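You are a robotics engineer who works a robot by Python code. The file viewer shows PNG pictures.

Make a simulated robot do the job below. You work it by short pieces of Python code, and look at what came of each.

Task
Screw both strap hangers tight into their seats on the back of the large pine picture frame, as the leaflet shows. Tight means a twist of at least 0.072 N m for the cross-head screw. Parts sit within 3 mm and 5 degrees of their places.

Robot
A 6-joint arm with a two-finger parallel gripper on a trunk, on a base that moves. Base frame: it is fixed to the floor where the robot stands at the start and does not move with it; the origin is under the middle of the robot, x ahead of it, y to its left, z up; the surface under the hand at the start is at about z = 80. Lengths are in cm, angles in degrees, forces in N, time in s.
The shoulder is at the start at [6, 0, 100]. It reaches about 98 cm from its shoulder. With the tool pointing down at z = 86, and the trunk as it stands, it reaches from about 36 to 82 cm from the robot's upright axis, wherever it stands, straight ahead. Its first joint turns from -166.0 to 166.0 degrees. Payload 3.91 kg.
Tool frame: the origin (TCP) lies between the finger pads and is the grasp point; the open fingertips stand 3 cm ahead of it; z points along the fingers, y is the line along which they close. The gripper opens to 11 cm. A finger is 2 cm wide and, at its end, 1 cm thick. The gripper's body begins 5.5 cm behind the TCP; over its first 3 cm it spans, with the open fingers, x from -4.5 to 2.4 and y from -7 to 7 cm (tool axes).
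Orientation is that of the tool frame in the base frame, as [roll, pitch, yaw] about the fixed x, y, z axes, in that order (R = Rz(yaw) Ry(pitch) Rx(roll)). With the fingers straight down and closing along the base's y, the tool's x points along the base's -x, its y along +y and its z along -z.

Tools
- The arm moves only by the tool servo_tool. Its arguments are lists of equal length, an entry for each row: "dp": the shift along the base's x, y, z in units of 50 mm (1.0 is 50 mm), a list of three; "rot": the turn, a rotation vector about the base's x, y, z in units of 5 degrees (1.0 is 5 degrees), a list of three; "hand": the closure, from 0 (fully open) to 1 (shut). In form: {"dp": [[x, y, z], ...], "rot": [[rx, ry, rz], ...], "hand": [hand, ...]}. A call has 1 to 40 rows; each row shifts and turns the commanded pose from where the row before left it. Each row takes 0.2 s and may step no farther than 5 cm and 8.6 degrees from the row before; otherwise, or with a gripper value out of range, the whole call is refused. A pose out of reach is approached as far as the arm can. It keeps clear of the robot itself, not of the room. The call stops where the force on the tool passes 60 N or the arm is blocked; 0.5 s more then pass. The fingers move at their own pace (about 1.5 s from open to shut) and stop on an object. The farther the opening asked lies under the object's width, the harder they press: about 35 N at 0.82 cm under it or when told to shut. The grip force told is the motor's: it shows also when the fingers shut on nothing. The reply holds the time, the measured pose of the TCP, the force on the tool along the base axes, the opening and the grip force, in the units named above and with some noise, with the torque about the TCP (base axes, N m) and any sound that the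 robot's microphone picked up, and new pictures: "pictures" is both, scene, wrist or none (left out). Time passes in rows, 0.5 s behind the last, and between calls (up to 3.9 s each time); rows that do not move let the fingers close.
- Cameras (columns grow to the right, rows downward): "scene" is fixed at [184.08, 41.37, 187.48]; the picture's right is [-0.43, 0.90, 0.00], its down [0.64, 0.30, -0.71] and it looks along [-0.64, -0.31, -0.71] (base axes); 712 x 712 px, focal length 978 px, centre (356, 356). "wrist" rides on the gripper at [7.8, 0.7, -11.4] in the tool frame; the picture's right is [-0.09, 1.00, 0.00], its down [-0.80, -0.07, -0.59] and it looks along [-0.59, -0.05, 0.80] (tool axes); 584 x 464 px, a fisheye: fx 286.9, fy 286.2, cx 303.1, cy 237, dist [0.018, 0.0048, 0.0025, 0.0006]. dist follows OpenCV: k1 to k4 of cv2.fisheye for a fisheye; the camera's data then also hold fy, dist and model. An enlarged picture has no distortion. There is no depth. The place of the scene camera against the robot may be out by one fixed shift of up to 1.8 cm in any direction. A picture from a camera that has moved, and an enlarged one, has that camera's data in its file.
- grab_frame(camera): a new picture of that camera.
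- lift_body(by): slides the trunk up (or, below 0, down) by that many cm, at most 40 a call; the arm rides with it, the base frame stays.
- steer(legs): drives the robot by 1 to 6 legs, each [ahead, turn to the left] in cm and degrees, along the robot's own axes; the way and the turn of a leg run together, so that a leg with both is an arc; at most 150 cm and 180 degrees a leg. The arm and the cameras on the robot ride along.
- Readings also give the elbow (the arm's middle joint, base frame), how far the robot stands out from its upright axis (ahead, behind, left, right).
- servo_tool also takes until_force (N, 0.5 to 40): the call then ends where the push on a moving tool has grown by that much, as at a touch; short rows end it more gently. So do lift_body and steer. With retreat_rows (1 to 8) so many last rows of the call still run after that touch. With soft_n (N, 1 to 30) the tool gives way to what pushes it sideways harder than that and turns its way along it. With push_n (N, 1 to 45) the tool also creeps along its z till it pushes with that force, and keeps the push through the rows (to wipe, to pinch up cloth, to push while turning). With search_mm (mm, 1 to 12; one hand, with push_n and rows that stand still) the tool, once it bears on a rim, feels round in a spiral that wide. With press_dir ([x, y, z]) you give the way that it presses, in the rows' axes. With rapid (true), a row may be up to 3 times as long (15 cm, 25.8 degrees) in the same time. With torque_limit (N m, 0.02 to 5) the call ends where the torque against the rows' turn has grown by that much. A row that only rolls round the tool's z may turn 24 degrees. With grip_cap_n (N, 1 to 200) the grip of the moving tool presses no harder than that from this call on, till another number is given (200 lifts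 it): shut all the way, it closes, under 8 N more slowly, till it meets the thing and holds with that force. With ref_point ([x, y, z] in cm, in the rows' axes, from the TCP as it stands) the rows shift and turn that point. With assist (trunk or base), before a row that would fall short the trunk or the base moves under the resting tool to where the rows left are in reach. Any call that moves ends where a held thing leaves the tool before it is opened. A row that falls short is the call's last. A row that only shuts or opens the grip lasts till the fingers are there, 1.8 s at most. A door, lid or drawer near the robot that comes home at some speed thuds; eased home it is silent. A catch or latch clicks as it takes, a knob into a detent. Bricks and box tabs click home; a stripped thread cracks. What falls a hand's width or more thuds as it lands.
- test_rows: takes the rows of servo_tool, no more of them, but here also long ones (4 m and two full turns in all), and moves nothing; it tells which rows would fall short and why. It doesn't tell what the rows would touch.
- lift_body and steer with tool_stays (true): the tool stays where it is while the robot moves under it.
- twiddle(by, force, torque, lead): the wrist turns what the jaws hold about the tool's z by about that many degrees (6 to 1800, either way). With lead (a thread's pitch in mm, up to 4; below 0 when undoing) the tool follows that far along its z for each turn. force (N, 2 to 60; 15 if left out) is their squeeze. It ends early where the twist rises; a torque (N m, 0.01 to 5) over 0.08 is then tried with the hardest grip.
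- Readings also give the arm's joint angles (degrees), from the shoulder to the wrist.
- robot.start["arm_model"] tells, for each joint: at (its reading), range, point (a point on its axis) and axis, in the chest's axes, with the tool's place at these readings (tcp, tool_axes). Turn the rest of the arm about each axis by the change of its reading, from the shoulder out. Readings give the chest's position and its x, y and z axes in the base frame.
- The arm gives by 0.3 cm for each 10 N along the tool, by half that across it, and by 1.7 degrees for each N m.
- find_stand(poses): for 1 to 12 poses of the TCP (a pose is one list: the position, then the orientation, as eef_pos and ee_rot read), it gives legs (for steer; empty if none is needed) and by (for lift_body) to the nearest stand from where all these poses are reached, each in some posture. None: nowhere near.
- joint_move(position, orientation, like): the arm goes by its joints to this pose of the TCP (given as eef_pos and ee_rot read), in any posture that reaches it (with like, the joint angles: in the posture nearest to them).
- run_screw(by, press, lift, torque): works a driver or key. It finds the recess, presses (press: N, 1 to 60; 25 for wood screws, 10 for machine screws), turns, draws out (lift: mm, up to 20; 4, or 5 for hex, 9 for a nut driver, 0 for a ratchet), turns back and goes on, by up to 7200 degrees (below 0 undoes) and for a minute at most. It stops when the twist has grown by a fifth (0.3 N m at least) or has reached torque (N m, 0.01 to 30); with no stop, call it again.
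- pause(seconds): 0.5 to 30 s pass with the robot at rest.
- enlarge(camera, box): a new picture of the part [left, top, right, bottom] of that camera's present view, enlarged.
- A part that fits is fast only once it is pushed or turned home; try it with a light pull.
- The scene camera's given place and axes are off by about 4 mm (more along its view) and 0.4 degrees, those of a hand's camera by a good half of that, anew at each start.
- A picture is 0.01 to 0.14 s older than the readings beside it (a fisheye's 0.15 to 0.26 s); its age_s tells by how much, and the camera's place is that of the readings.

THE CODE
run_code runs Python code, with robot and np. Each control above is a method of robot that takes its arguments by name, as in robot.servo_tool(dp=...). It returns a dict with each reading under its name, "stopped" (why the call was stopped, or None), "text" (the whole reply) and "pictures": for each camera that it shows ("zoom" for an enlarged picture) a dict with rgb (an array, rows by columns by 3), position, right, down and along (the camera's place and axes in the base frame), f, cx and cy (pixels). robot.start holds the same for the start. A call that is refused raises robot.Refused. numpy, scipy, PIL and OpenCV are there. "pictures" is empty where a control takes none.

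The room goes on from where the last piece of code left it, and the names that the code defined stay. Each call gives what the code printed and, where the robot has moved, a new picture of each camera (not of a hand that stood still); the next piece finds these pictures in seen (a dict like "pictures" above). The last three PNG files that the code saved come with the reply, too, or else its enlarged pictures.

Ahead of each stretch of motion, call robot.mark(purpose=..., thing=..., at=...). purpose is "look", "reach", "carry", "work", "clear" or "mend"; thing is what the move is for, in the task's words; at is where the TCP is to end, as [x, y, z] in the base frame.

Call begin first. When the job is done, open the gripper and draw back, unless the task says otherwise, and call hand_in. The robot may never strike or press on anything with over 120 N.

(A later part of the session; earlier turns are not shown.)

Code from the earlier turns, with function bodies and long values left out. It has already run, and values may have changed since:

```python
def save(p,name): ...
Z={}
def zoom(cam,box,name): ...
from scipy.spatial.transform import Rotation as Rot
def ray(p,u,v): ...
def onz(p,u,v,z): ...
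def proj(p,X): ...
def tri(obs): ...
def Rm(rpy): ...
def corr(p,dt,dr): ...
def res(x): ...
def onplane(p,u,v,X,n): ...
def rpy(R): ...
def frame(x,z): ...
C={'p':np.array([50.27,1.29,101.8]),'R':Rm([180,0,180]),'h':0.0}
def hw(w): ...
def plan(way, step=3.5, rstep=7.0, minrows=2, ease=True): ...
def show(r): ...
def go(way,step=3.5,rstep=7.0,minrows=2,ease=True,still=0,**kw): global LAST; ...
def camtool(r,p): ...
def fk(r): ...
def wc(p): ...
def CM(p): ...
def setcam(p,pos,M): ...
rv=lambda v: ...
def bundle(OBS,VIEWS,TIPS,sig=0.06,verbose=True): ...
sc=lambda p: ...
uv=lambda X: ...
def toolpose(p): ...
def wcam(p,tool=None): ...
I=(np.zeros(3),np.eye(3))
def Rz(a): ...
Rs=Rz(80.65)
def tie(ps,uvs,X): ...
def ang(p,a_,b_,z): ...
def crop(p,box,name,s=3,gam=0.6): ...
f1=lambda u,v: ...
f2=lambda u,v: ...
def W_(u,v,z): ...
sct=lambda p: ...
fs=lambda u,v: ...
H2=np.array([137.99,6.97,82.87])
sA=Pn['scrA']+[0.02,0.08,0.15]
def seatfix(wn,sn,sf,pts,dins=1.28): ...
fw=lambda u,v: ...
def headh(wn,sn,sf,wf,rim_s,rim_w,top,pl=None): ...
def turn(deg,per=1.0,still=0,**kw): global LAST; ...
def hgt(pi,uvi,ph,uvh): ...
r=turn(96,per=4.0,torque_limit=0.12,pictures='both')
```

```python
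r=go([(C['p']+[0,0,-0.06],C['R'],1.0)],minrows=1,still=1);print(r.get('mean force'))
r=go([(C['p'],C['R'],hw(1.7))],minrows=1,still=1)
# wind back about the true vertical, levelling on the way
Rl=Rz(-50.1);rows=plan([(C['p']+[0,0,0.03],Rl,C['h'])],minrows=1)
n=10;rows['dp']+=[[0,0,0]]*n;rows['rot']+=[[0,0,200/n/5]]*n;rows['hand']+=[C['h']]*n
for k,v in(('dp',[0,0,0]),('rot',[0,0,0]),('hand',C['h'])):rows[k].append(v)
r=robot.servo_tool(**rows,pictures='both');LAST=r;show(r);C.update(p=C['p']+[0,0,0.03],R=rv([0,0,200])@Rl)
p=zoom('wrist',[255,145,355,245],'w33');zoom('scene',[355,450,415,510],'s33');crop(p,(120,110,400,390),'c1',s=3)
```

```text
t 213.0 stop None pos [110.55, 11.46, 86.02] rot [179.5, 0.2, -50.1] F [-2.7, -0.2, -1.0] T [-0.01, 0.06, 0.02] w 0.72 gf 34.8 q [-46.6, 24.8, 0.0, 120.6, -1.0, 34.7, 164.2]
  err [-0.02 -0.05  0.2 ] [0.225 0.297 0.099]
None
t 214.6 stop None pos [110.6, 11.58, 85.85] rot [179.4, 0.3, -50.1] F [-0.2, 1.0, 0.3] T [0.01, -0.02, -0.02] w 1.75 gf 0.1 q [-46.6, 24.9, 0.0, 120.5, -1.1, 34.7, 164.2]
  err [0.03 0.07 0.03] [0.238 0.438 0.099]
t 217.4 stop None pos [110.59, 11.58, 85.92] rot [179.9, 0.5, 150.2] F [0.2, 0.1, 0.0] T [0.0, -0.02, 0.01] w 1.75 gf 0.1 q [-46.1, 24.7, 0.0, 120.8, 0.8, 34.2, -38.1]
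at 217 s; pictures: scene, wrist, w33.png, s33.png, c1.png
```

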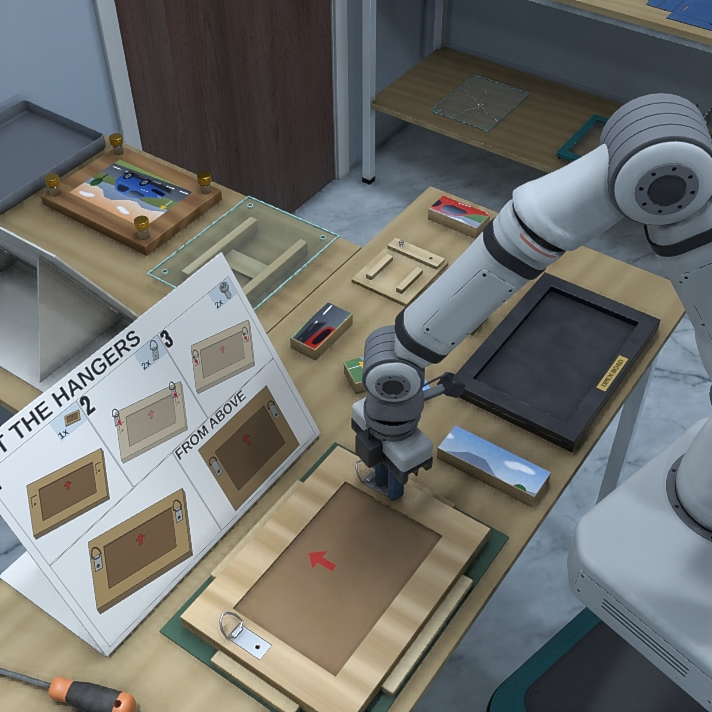

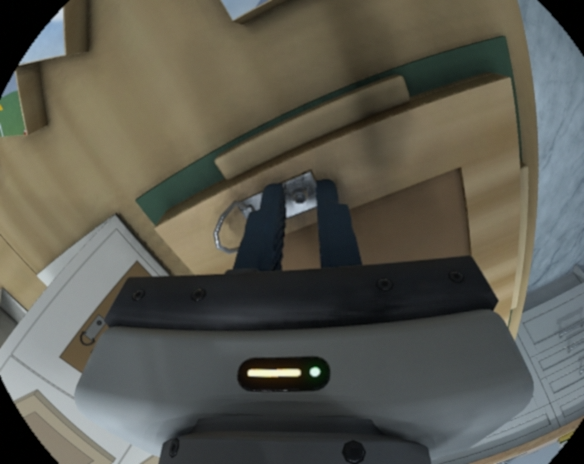

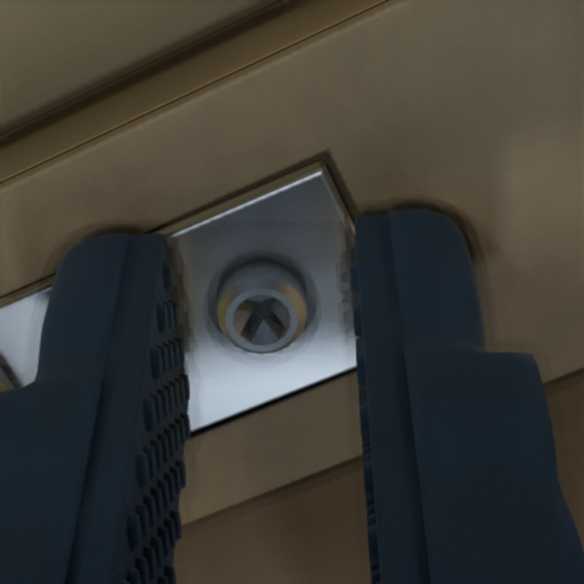

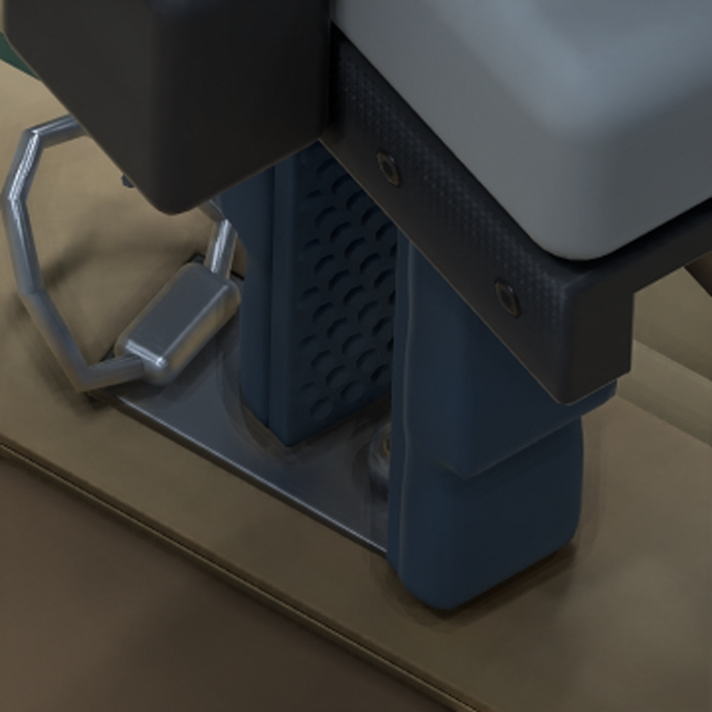

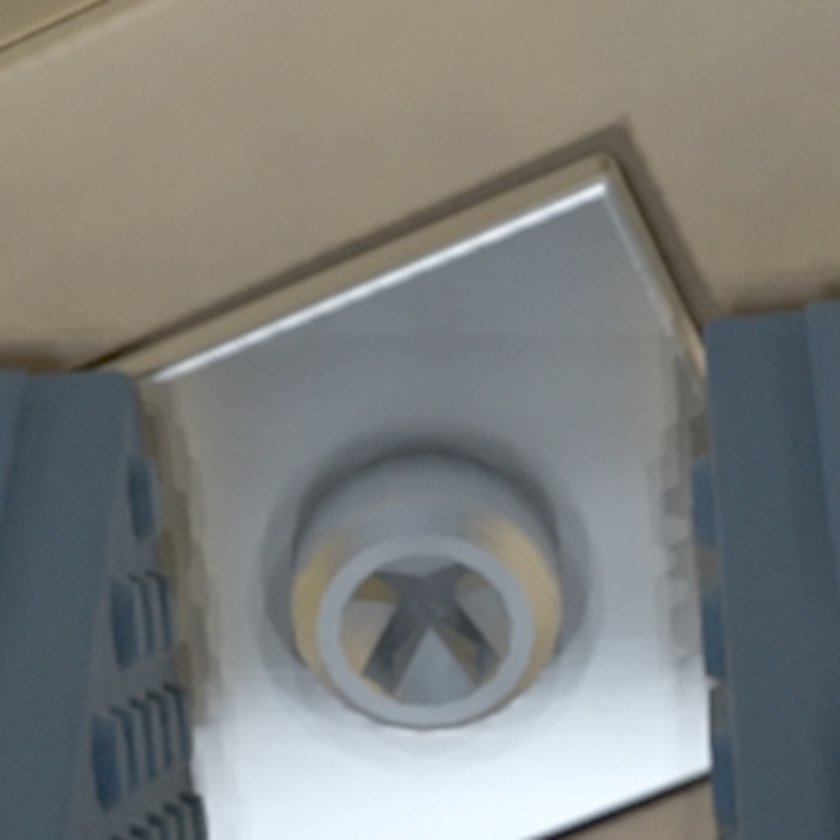

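```python
pI=wcam(Z['w33'],I);q=onz(pI,*fw(425,632),2.68);print(q)
def turn(deg,per=1.0,still=0,lead=0.08,**kw):
    global LAST
    n=int(round(abs(deg)/per));dz=-lead*deg/360
    rows=dict(dp=[[0,0,dz/n/5]]*n+[[0,0,0]]*still,rot=[[0,0,-deg/n/5]]*n+[[0,0,0]]*still,hand=[C['h']]*(n+still))
    r=robot.servo_tool(**rows,**kw);LAST=r;show(r)
    if r['stopped']: C.update(R=Rm(r['ee_rot']),p=np.array(r['eef_pos']))
    else: C.update(R=rv([0,0,-deg])@C['R'],p=C['p']+[0,0,dz])
    return r
r=go([(C['p']+C['R']@np.array([q[0],q[1]+0.015,0]),C['R']@rv([0.1,0,0])@rv([0,0,0]),1.0)],minrows=1,still=4);print(r.get('mean force'))
zoom('wrist',[255,145,355,245],'w34')
r=turn(160,per=4.0,torque_limit=0.12,pictures='both');print(r['text'])
p=zoom('wrist',[255,145,355,245],'w35');zoom('scene',[355,450,415,510],'s35');
```

```text
[ 0.069 -0.07   2.68 ]
t 218.4 stop None pos [110.44, 11.49, 85.99] rot [-179.8, 0.1, 150.0] F [-1.6, 0.3, 0.3] T [0.0, 0.0, -0.02] w 0.68 gf 35.0 q [-46.2, 24.6, 0.0, 120.9, -0.1, 34.3, -37.0]
  err [-0.043 -0.007  0.14 ] [-0.137 -0.036  0.1  ]
[-0.05, -0.39, 0.94]
t 229.6 stop None pos [110.52, 11.46, 85.95] rot [179.8, 0.2, -10.0] F [0.3, 0.3, 0.1] T [-0.01, 0.03, 0.1] w 0.74 gf 34.9 q [-46.3, 24.8, 0.0, 120.6, -0.3, 34.6, 123.2]
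clock: 229.6
eef_pos: [110.52, 11.46, 85.95]
ee_rot: [179.8, 0.2, -10.0]
ft_force: [0.3, 0.3, 0.1]
ft_torque: [-0.01, 0.03, 0.1]
grip_width: 0.74
grip_force: 34.9
joint angles: [-46.3, 24.8, 0.0, 120.6, -0.3, 34.6, 123.2]
elbow: [100.95, 33.72, 134.73]
joints allow a turn about the tool's z of: [50.0, -290.0]
trunk travel left (down, up): [-42.5, 18.5]
robot x, y, heading: [95.77, 57.89, -113.6]
stands out: [42.7, 26.0, 42.2, 26.3]
chest position: [95.8, 57.9, 99.98]
chest axes: [[-0.3964, -0.9181, 0.0], [0.9181, -0.3964, 0.0], [0.0, -0.0001, 1.0]]
at 230 s; pictures: scene, wrist, w34.png, w35.png, s35.png
```

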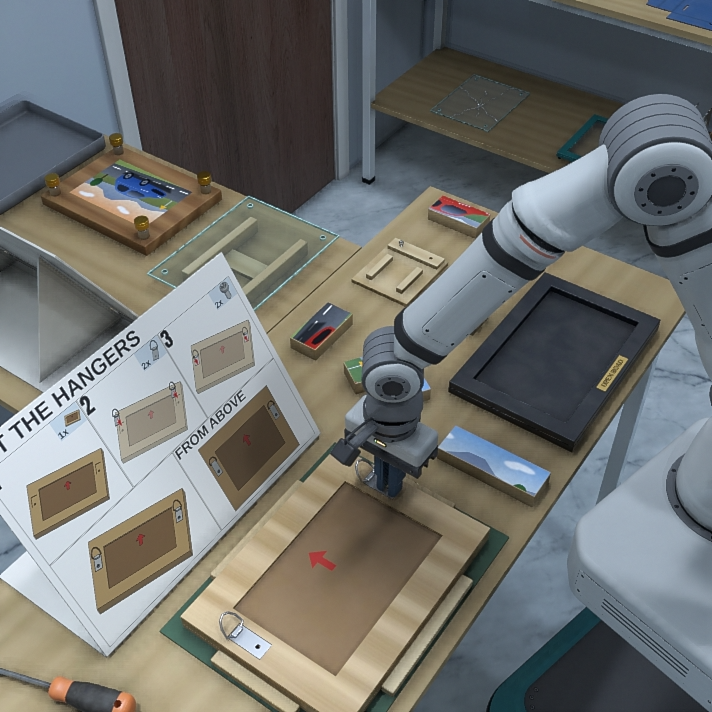

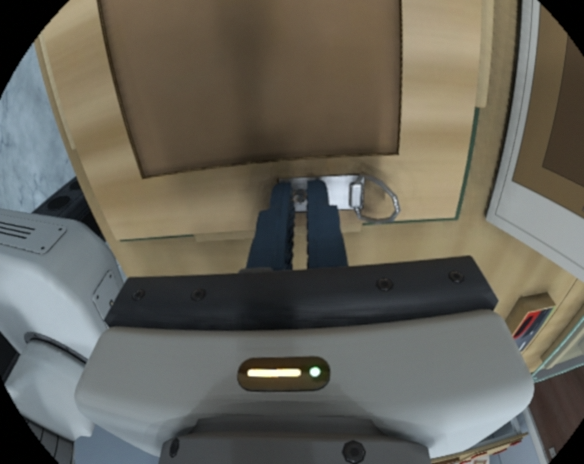

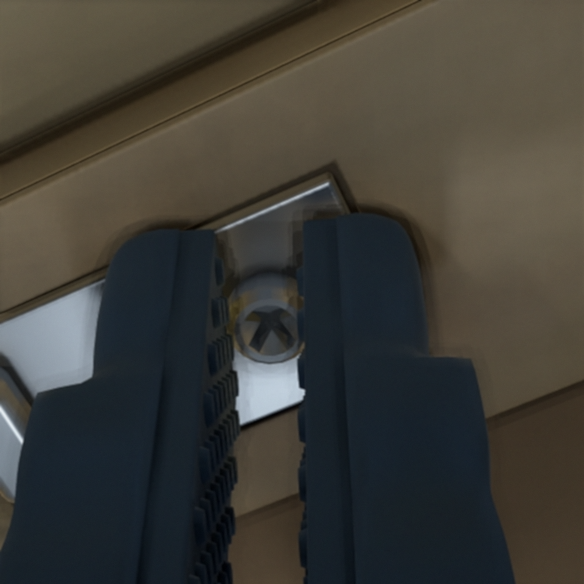

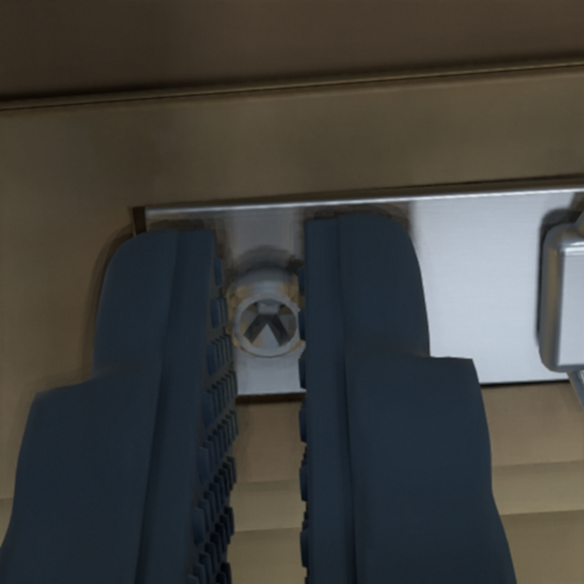

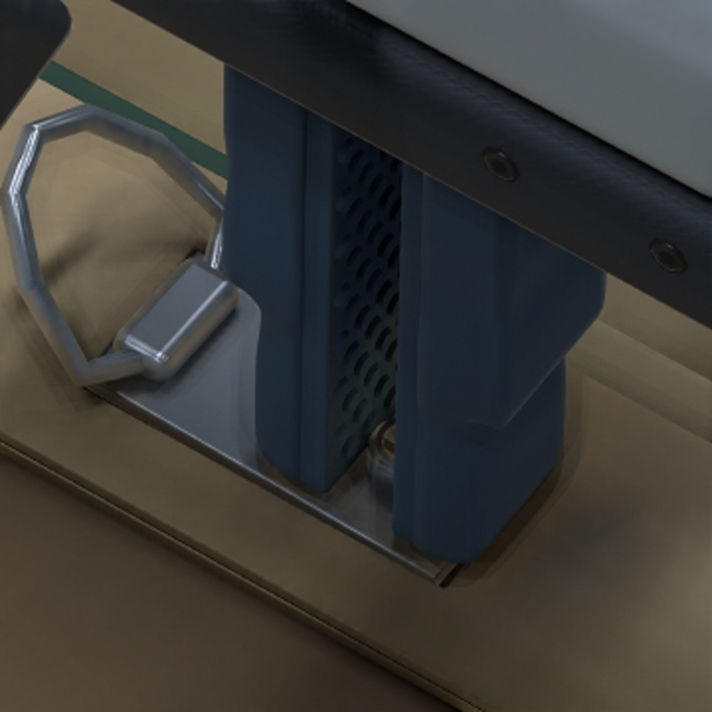

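```python
def twist(n=6):
    T=[]
    for i in range(n):
        r=robot.pause(seconds=0.5);T.append(r['ft_torque'])
    T=np.array(T);print('Tz',T[:,2],'mean',T.mean(0),'F',r.get('mean force'));return T[:,2].mean()
twist(5)
```

```text
Tz [ 0.05 -0.04  0.02  0.03  0.01] mean [-0.004 -0.01   0.014] F [0.02, 0.26, 0.58]
at 232 s; pictures: scene, wrist
```

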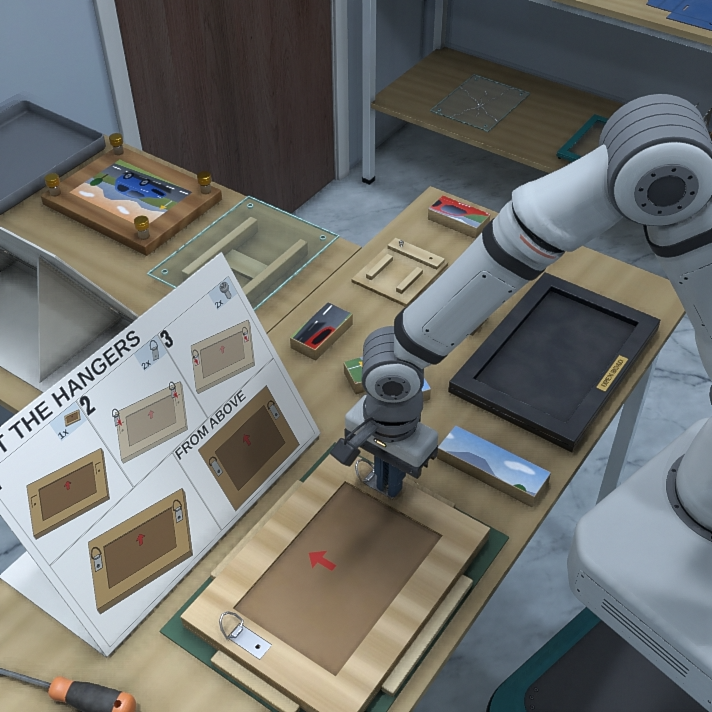

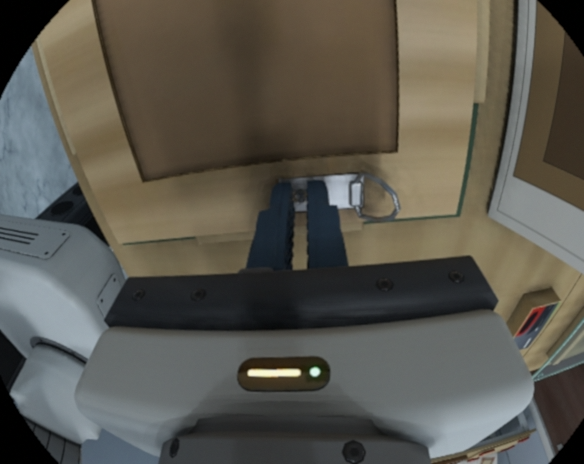

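```python
zoom('wrist',[255,145,355,245],'w36')
r=turn(44,per=2.0,torque_limit=0.12,pictures='both');print(r['text'])
p=zoom('wrist',[255,145,355,245],'w37');crop(Z['w36'],(190,240,350,400),'c1',s=4);crop(p,(190,240,350,400),'c2',s=4)
```

```text
t 238.8 stop None pos [110.49, 11.51, 85.95] rot [180.0, 0.4, -54.0] F [0.1, 0.2, 0.4] T [-0.04, 0.04, 0.05] w 0.71 gf 34.6 q [-46.3, 24.8, 0.0, 120.6, -0.3, 34.9, 167.1]
clock: 238.8
eef_pos: [110.49, 11.51, 85.95]
ee_rot: [180.0, 0.4, -54.0]
ft_force: [0.1, 0.2, 0.4]
ft_torque: [-0.04, 0.04, 0.05]
grip_width: 0.71
grip_force: 34.6
joint angles: [-46.3, 24.8, 0.0, 120.6, -0.3, 34.9, 167.1]
elbow: [100.95, 33.72, 134.73]
joints allow a turn about the tool's z of: [0.0, -340.0]
trunk travel left (down, up): [-42.5, 18.5]
robot x, y, heading: [95.77, 57.89, -113.6]
stands out: [43.6, 26.0, 41.0, 26.3]
chest position: [95.8, 57.9, 99.98]
chest axes: [[-0.3964, -0.9181, -0.0001], [0.9181, -0.3964, 0.0], [0.0, -0.0001, 1.0]]
at 239 s; pictures: scene, wrist, w37.png, c1.png, c2.png
```

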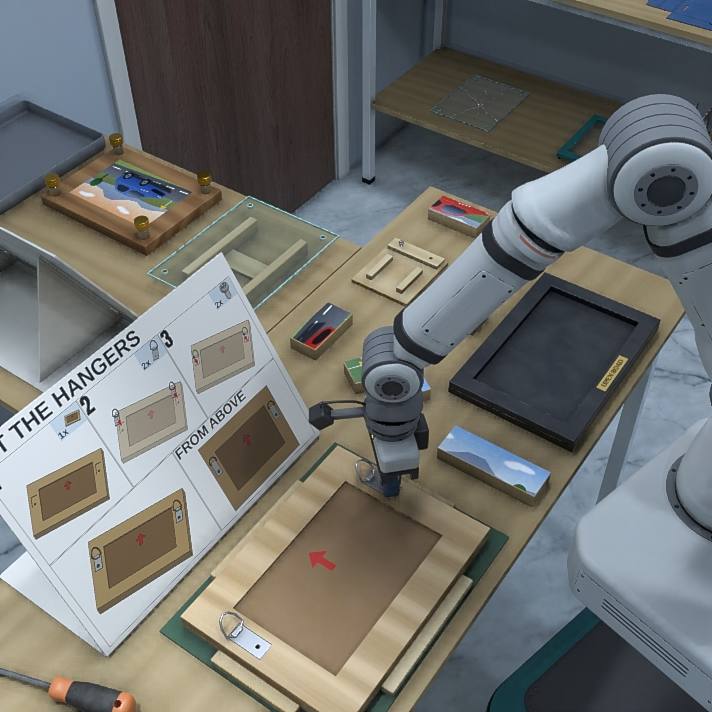

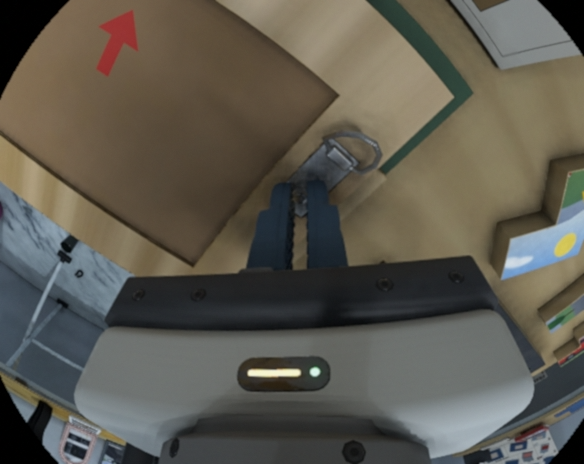

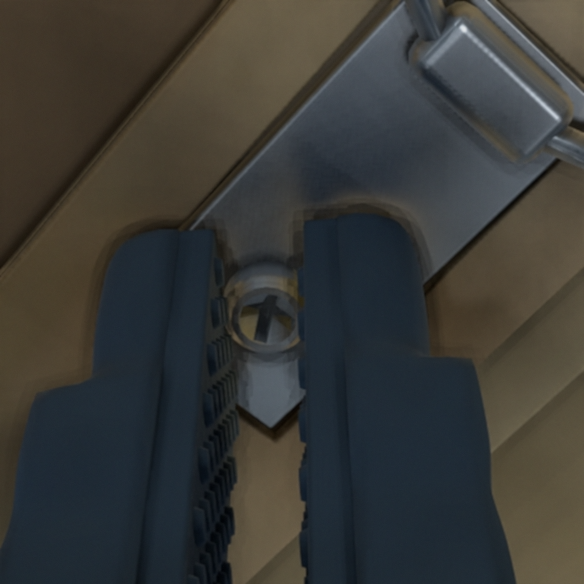

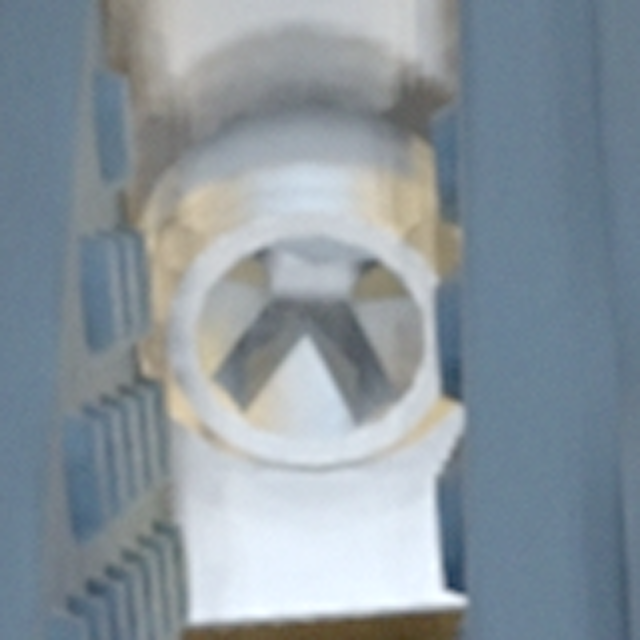

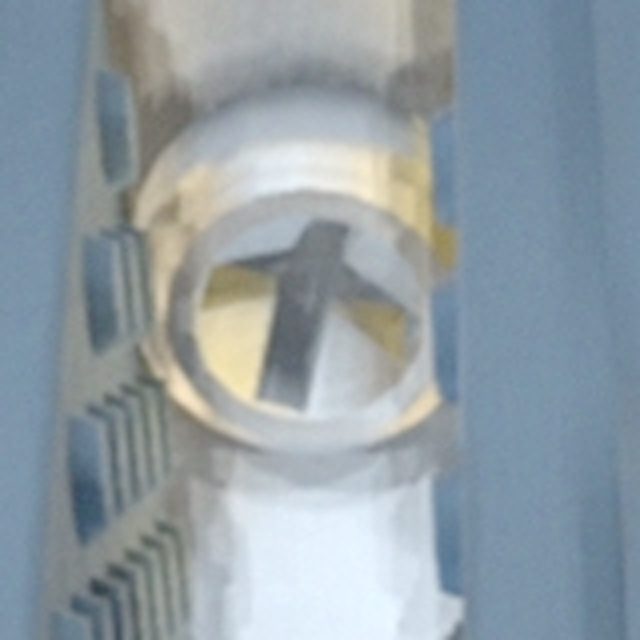

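```python
robot.mark(purpose='clear',thing='first cross-head screw',at=(C['p']+[0,0,4]).tolist())
r=go([(C['p'],C['R'],hw(2.2))],minrows=1,still=1)
# true commanded orientation from the readings
C['R']=Rot.from_matrix([Rm([179.8,0.2,-54]),Rm([180,0.4,-54]),Rm(r['ee_rot'])]).mean().as_matrix()
g=sA+[0.05,0.05,2.97-0.45]
robot.mark(purpose='reach',thing='second cross-head screw',at=g.tolist())
h=hw(2.2)
way=[(C['p']+[0,0,3.5],C['R'],h),(C['p']+[-8,0,7],Rz(-25),h),(g+[8,4,8],Rz(65),h),(g+[0.8,0.3,4],Rs,h),(g+[0,0,1.8],Rs,h)]
print(robot.test_rows(**plan(way+[(g,Rs,h)],step=4,rstep=8))['text'])
r=go(way,step=4,rstep=8,still=1,pictures='both')
zoom('wrist',[255,145,355,245],'w38');zoom('scene',[370,205,430,265],'s38');zoom('scene',[350,450,410,510],'s38b');
```

```text
t 239.8 stop None pos [110.49, 11.5, 85.93] rot [180.0, 0.4, -54.1] F [-0.5, -0.5, 0.4] T [0.02, -0.01, 0.0] w 2.22 gf 0.0 q [-46.3, 24.8, 0.0, 120.5, -0.3, 34.9, 167.2]
  err [0.007 0.003 0.125] [0.265 0.316 0.   ]
every row is in reach
t 244.5 stop None pos [61.6, -8.37, 86.73] rot [-179.9, 0.0, 80.5] F [0.3, -0.5, 0.8] T [0.02, 0.01, -0.01] w 2.22 gf 0.0 q [4.3, 52.6, 0.0, 65.5, -0.1, 61.8, -18.1]
  err [ 0.009 -0.034 -0.031] [ 0.016  0.099 -0.15 ]
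at 245 s; pictures: scene, wrist, w38.png, s38.png, s38b.png
```

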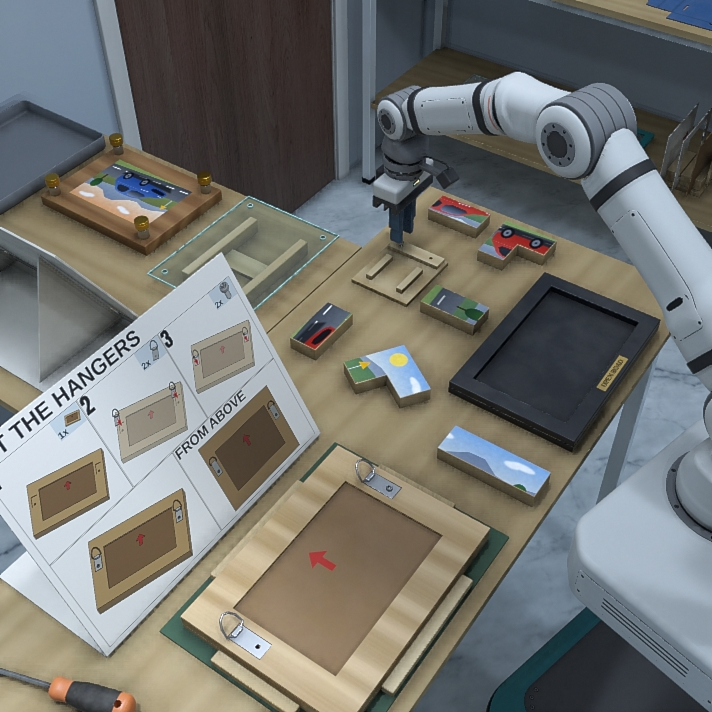

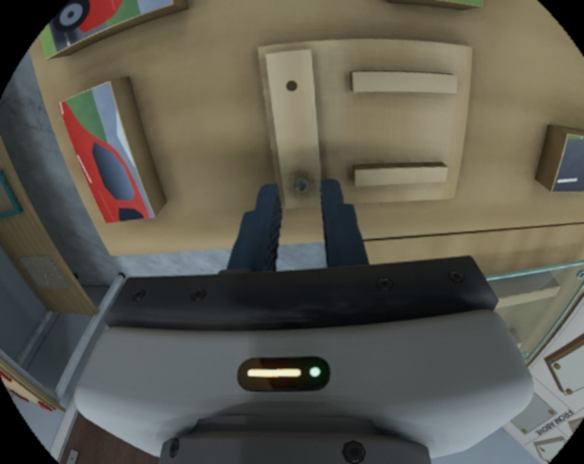

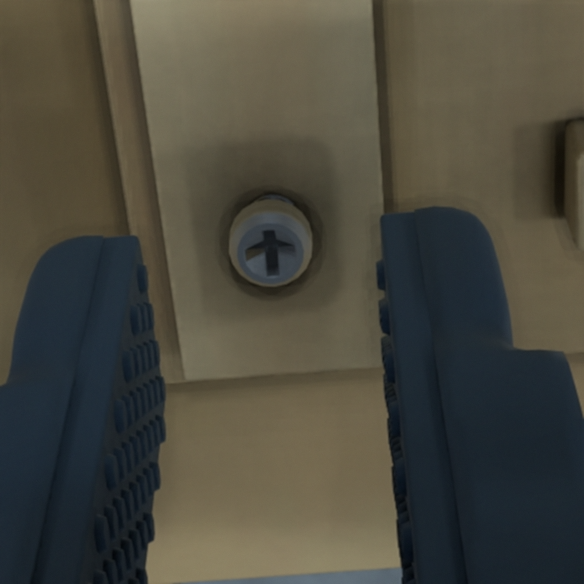

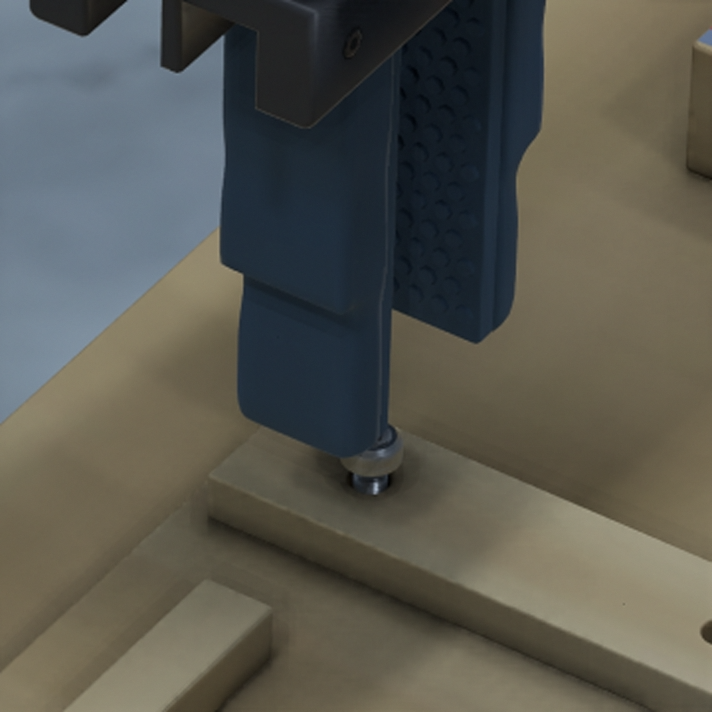

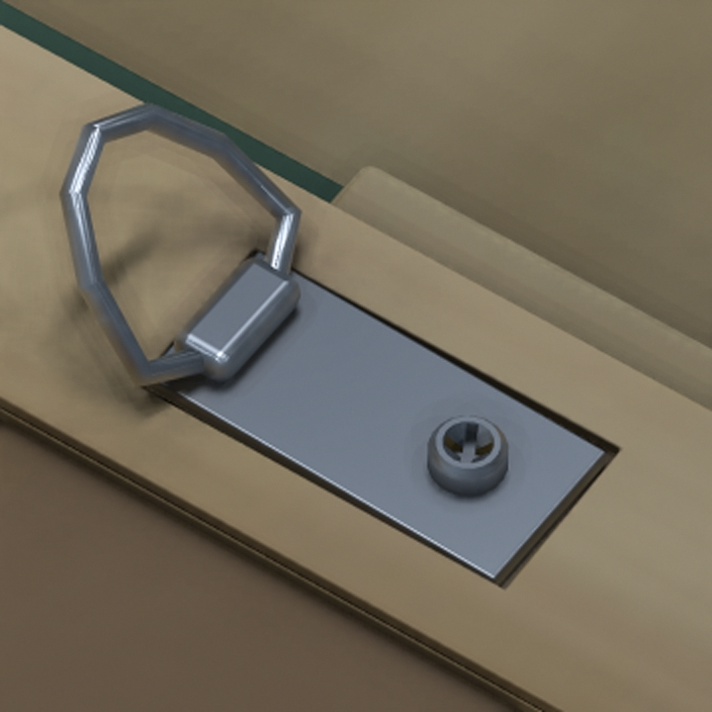

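```python
tp,Rt=toolpose(Z['w38']);pI=wcam(Z['w38'],I);pw=wcam(Z['w38']);print(tp,rpy(Rt))
fl=onz(pI,137,236,2.97);print(fl,onz(pI,381,214,2.97))
ps,e=tie(Z['s38'],(476,343),tp+Rt@fl);print(e)
for n,a_,b_ in[('blk4',(208,478),(382,368)),('top',(372,436),(271,253))]:
    X,e=tri([(ps,*a_),(pw,*b_)]);q=Rt.T@(X-tp);print(n,X,q,e)
d=q-[-0.01,-0.015,2.55];print(d)
if abs(d[2]-1.8)<0.3 and np.hypot(d[0],d[1])<0.3:
    r=go([(C['p']+C['R']@d,C['R'],C['h'])],step=0.7,still=1,until_force=4,pictures='both')
    zoom('wrist',[255,145,355,245],'w39');zoom('scene',[370,205,430,265],'s39');
```

```text
[61.486 -8.339 86.741] [-179.94     0.008   80.599]
[ 0.955 -1.211  2.97 ] [0.967 1.18  2.97 ]
[-0.142  0.107  0.12 ]
blk4 [ 62.263 -10.55   81.499] [-2.053  1.133  5.242] [0.026, 0.026]
top [61.492 -8.323 82.457] [0.018 0.008 4.284] [0.007, 0.007]
[0.028 0.023 1.734]
t 245.9 stop None pos [61.61, -8.39, 84.97] rot [-179.9, 0.0, 80.5] F [-0.7, 0.2, 0.2] T [0.0, -0.02, 0.0] w 2.22 gf 0.1 q [4.2, 53.6, 0.0, 66.3, -0.1, 60.1, -18.0]
  err [-0.008 -0.078 -0.057] [ 0.016  0.099 -0.15 ]
at 246 s; pictures: scene, wrist, w39.png, s39.png
```

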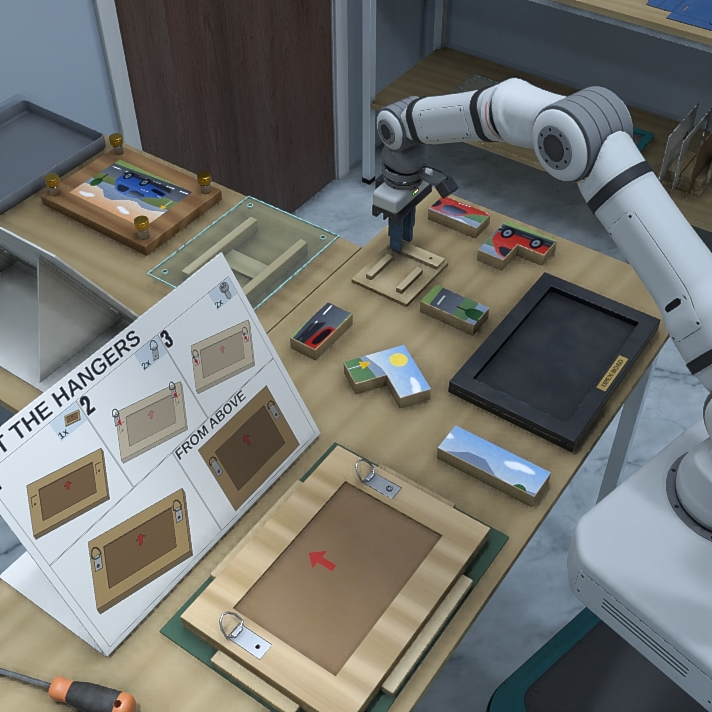

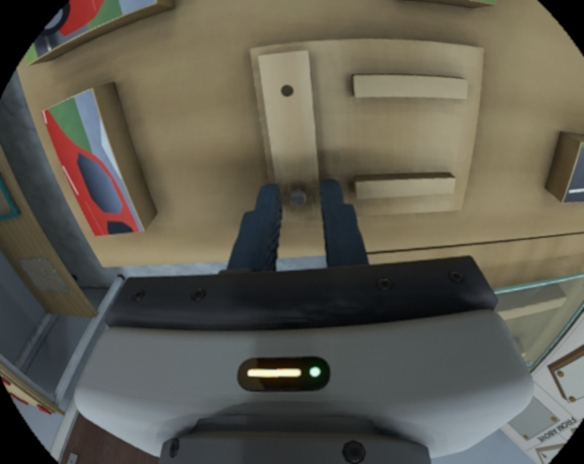

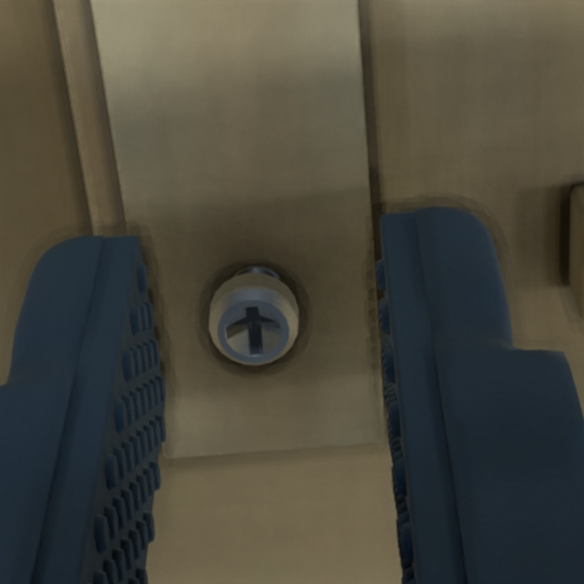

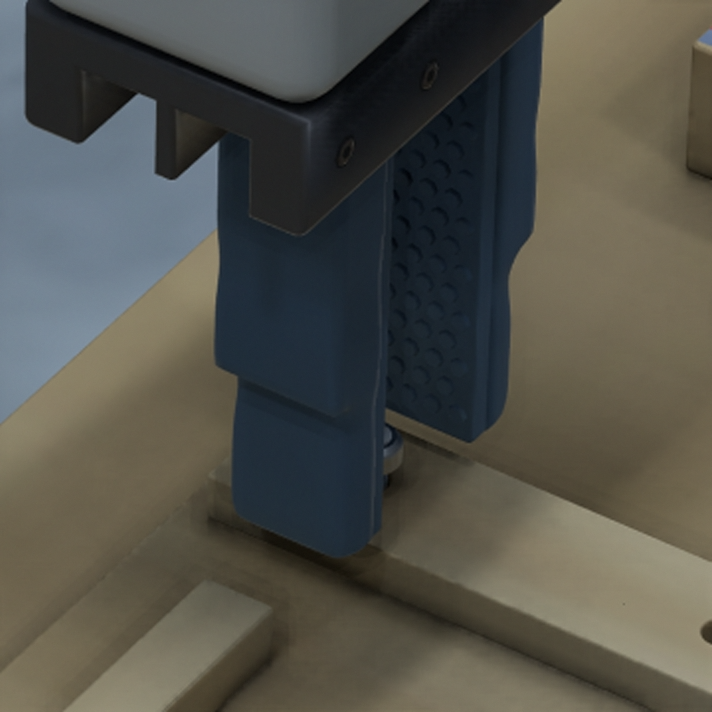

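```python
pI=wcam(Z['w39'],I);q=onz(pI,253.5,332,2.55);print(q)
r=go([(C['p']+C['R']@np.array([0,-0.1,0]),C['R'],1.0)],minrows=1,still=6,grip_cap_n=22,pictures='both')
zoom('wrist',[255,145,355,245],'w40')
assert 0.6<r['grip_width']<1.0
robot.mark(purpose='carry',thing='second cross-head screw',at=(H2+[0,0,3.3]).tolist())
r=go([(C['p']+[0,0,1.5],C['R'],1.0)],step=0.6)
t=H2+[0,0,3.87+0.9]
way=[(C['p']+[2,1.5,3.5],Rs,1.0),(W_(48,-21,93),Rs,1.0),(t+[-6,1,4],Rs,1.0),(t+[-0.6,0.1,1.5],Rs,1.0),(t,Rs,1.0)]
print(robot.test_rows(**plan(way,step=4))['text'])
r=go(way,step=4,still=2,pictures='both')
zoom('wrist',[255,145,355,245],'w41');zoom('scene',[222,605,282,665],'s41');
```

```text
[ 0.021 -0.155  2.55 ]
t 247.4 stop None pos [61.64, -8.26, 85.09] rot [-179.9, 0.0, 80.5] F [0.0, 0.2, 1.0] T [-0.01, 0.02, -0.01] w 0.77 gf 25.9 q [4.3, 53.6, 0.0, 66.1, -0.1, 60.3, -18.0]
  err [0.12  0.036 0.063] [ 0.016  0.099 -0.15 ]
t 248.7 stop None pos [61.47, -8.29, 86.63] rot [-179.9, 0.0, 80.5] F [-0.8, 0.3, 0.4] T [0.0, -0.04, 0.01] w 0.77 gf 25.7 q [4.3, 52.6, 0.0, 65.7, -0.1, 61.7, -18.1]
  err [-0.05   0.006  0.103] [ 0.016  0.099 -0.15 ]
every row is in reach
t 254.1 stop None pos [138.14, 6.86, 87.62] rot [-179.8, 0.0, 80.5] F [-0.6, 0.8, -0.7] T [0.03, -0.01, 0.0] w 0.77 gf 25.4 q [-67.9, 45.1, 0.0, 78.6, -0.1, 56.5, 54.1]
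  err [ 0.15 -0.11 -0.02] [ 0.033  0.197 -0.15 ]
at 254 s; pictures: scene, wrist, w40.png, w41.png, s41.png
```

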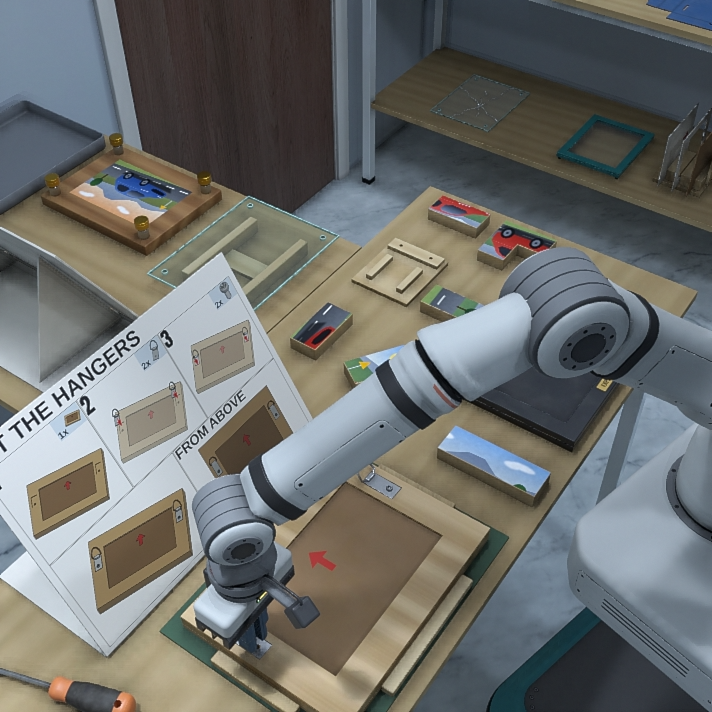

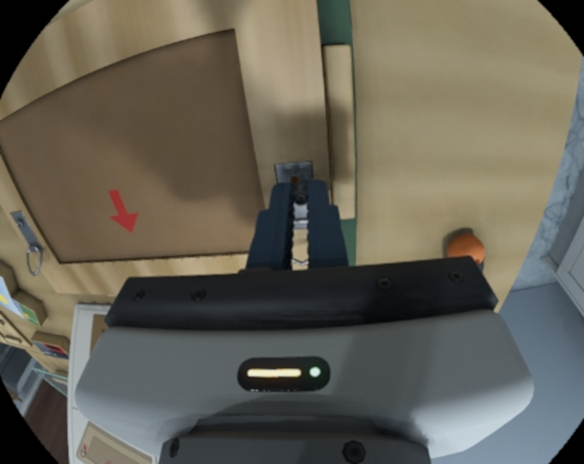

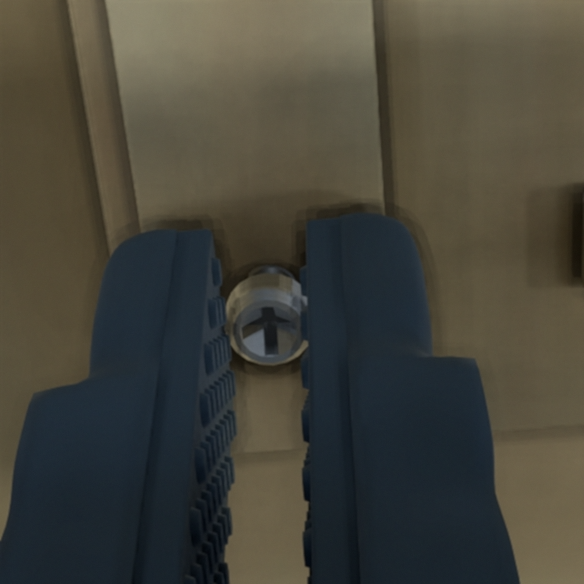

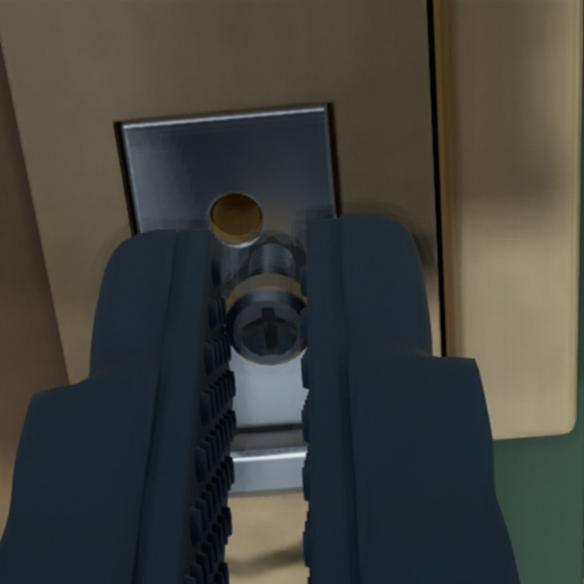

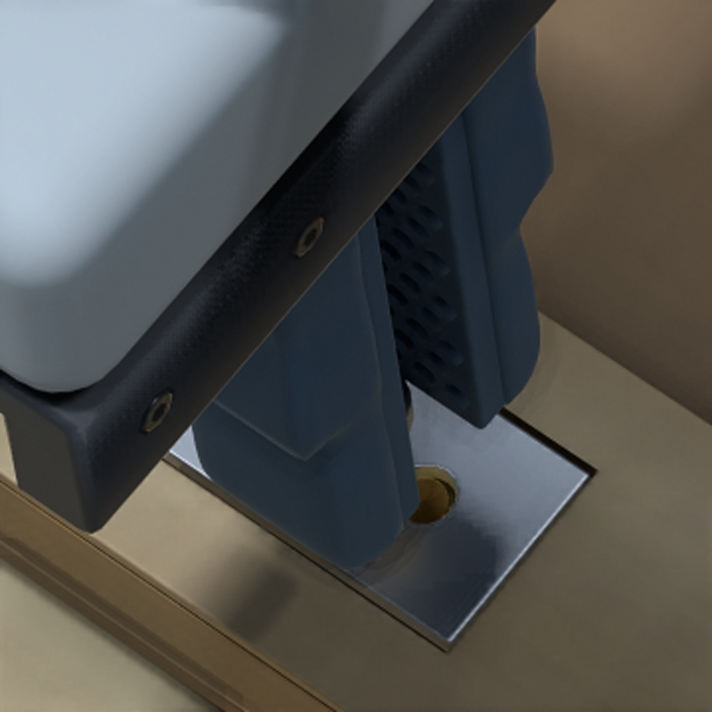

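```python
ins=seatfix('w41','s41',(482,429),[((599,471),(113,122)),((447,654),(332,102)),((589,471),(121,127)),((446,643),(325,108)),((434,494),(235.5,220))]);print(ins)
pI=wcam(Z['w41'],I);print('top',onz(pI,269,331,2.55),'tip',onz(pI,271,244,3.87),onz(pI,248,264,3.8),onz(pI,295,262,3.8))
crop(Z['w41'],(190,180,340,330),'c1',s=5)
```

```text
[136.645   8.469  82.844] [ 1.378 -1.551  4.932] [0.008, 0.008]
[138.945   8.072  82.802] [1.367 0.783 4.965] [0.006, 0.006]
[136.724   8.414  82.921] [ 1.337 -1.465  4.855] [0.0, 0.0]
[138.857   8.021  82.812] [1.301 0.704 4.956] [0.004, 0.004]
[137.651   7.197  83.105] [ 0.29  -0.351  4.668] [0.037, 0.037]
[ 0.093 -0.384  4.948]
top [ 0.018 -0.001  2.55 ] tip [0.315 0.04  3.87 ] [ 0.143 -0.218  3.8  ] [0.121 0.274 3.8  ]
at 254 s; pictures: c1.png
```

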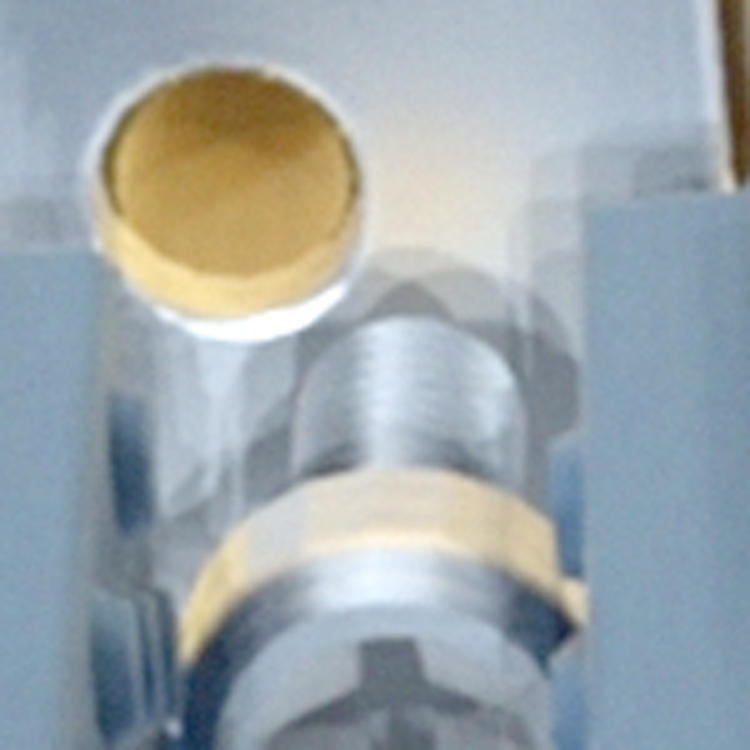

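```python
d=C['R']@np.array([0.08,-0.415,0])
r=go([(C['p']+d+[0,0,-0.45],C['R'],1.0),(C['p']+d+[0,0,-0.82],C['R'],1.0)],step=0.3,ease=False,still=2,until_force=2.5,pictures='both')
p=zoom('wrist',[255,145,355,245],'w42');crop(p,(120,110,400,390),'c1',s=3);zoom('scene',[222,605,282,665],'s42');print(toolpose(p)[0])
```

```text
t 255.7 stop stopped in row 6: the force on the tool changed by as much as was asked; the commanded pose now lies on the row's line, as far along as the tool got pos [137.61, 6.98, 87.11] rot [-179.9, 0.0, 80.5] F [0.4, 0.6, 1.2] T [0.03, -0.02, -0.01] w 0.77 gf 25.1 q [-67.7, 44.9, 0.0, 79.9, -0.1, 55.3, 53.9]
clock: 255.7
eef_pos: [137.61, 6.98, 87.11]
ee_rot: [-179.9, 0.0, 80.5]
ft_force: [0.4, 0.6, 1.2]
mean force: [0.3, -1.04, 4.4]
ft_torque: [0.03, -0.02, -0.01]
grip_width: 0.77
grip_force: 25.1
joint angles: [-67.7, 44.9, 0.0, 79.9, -0.1, 55.3, 53.9]
elbow: [114.83, 30.19, 125.82]
joints allow a turn about the tool's z of: [110.0, -220.0]
trunk travel left (down, up): [-42.5, 18.5]
robot x, y, heading: [95.77, 57.89, -113.6]
stands out: [35.2, 26.0, 64.7, 26.3]
chest position: [95.8, 57.9, 99.98]
chest axes: [[-0.3964, -0.9181, 0.0], [0.9181, -0.3964, -0.0001], [0.0, 0.0, 1.0]]
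stopped in row 6: the force on the tool changed by as much as was asked; the commanded pose now lies on the row's line, as far along as the tool got
  err [0. 0. 0.] [0. 0. 0.]
[137.652   7.092  87.129]
at 256 s; pictures: scene, wrist, w42.png, c1.png, s42.png
```

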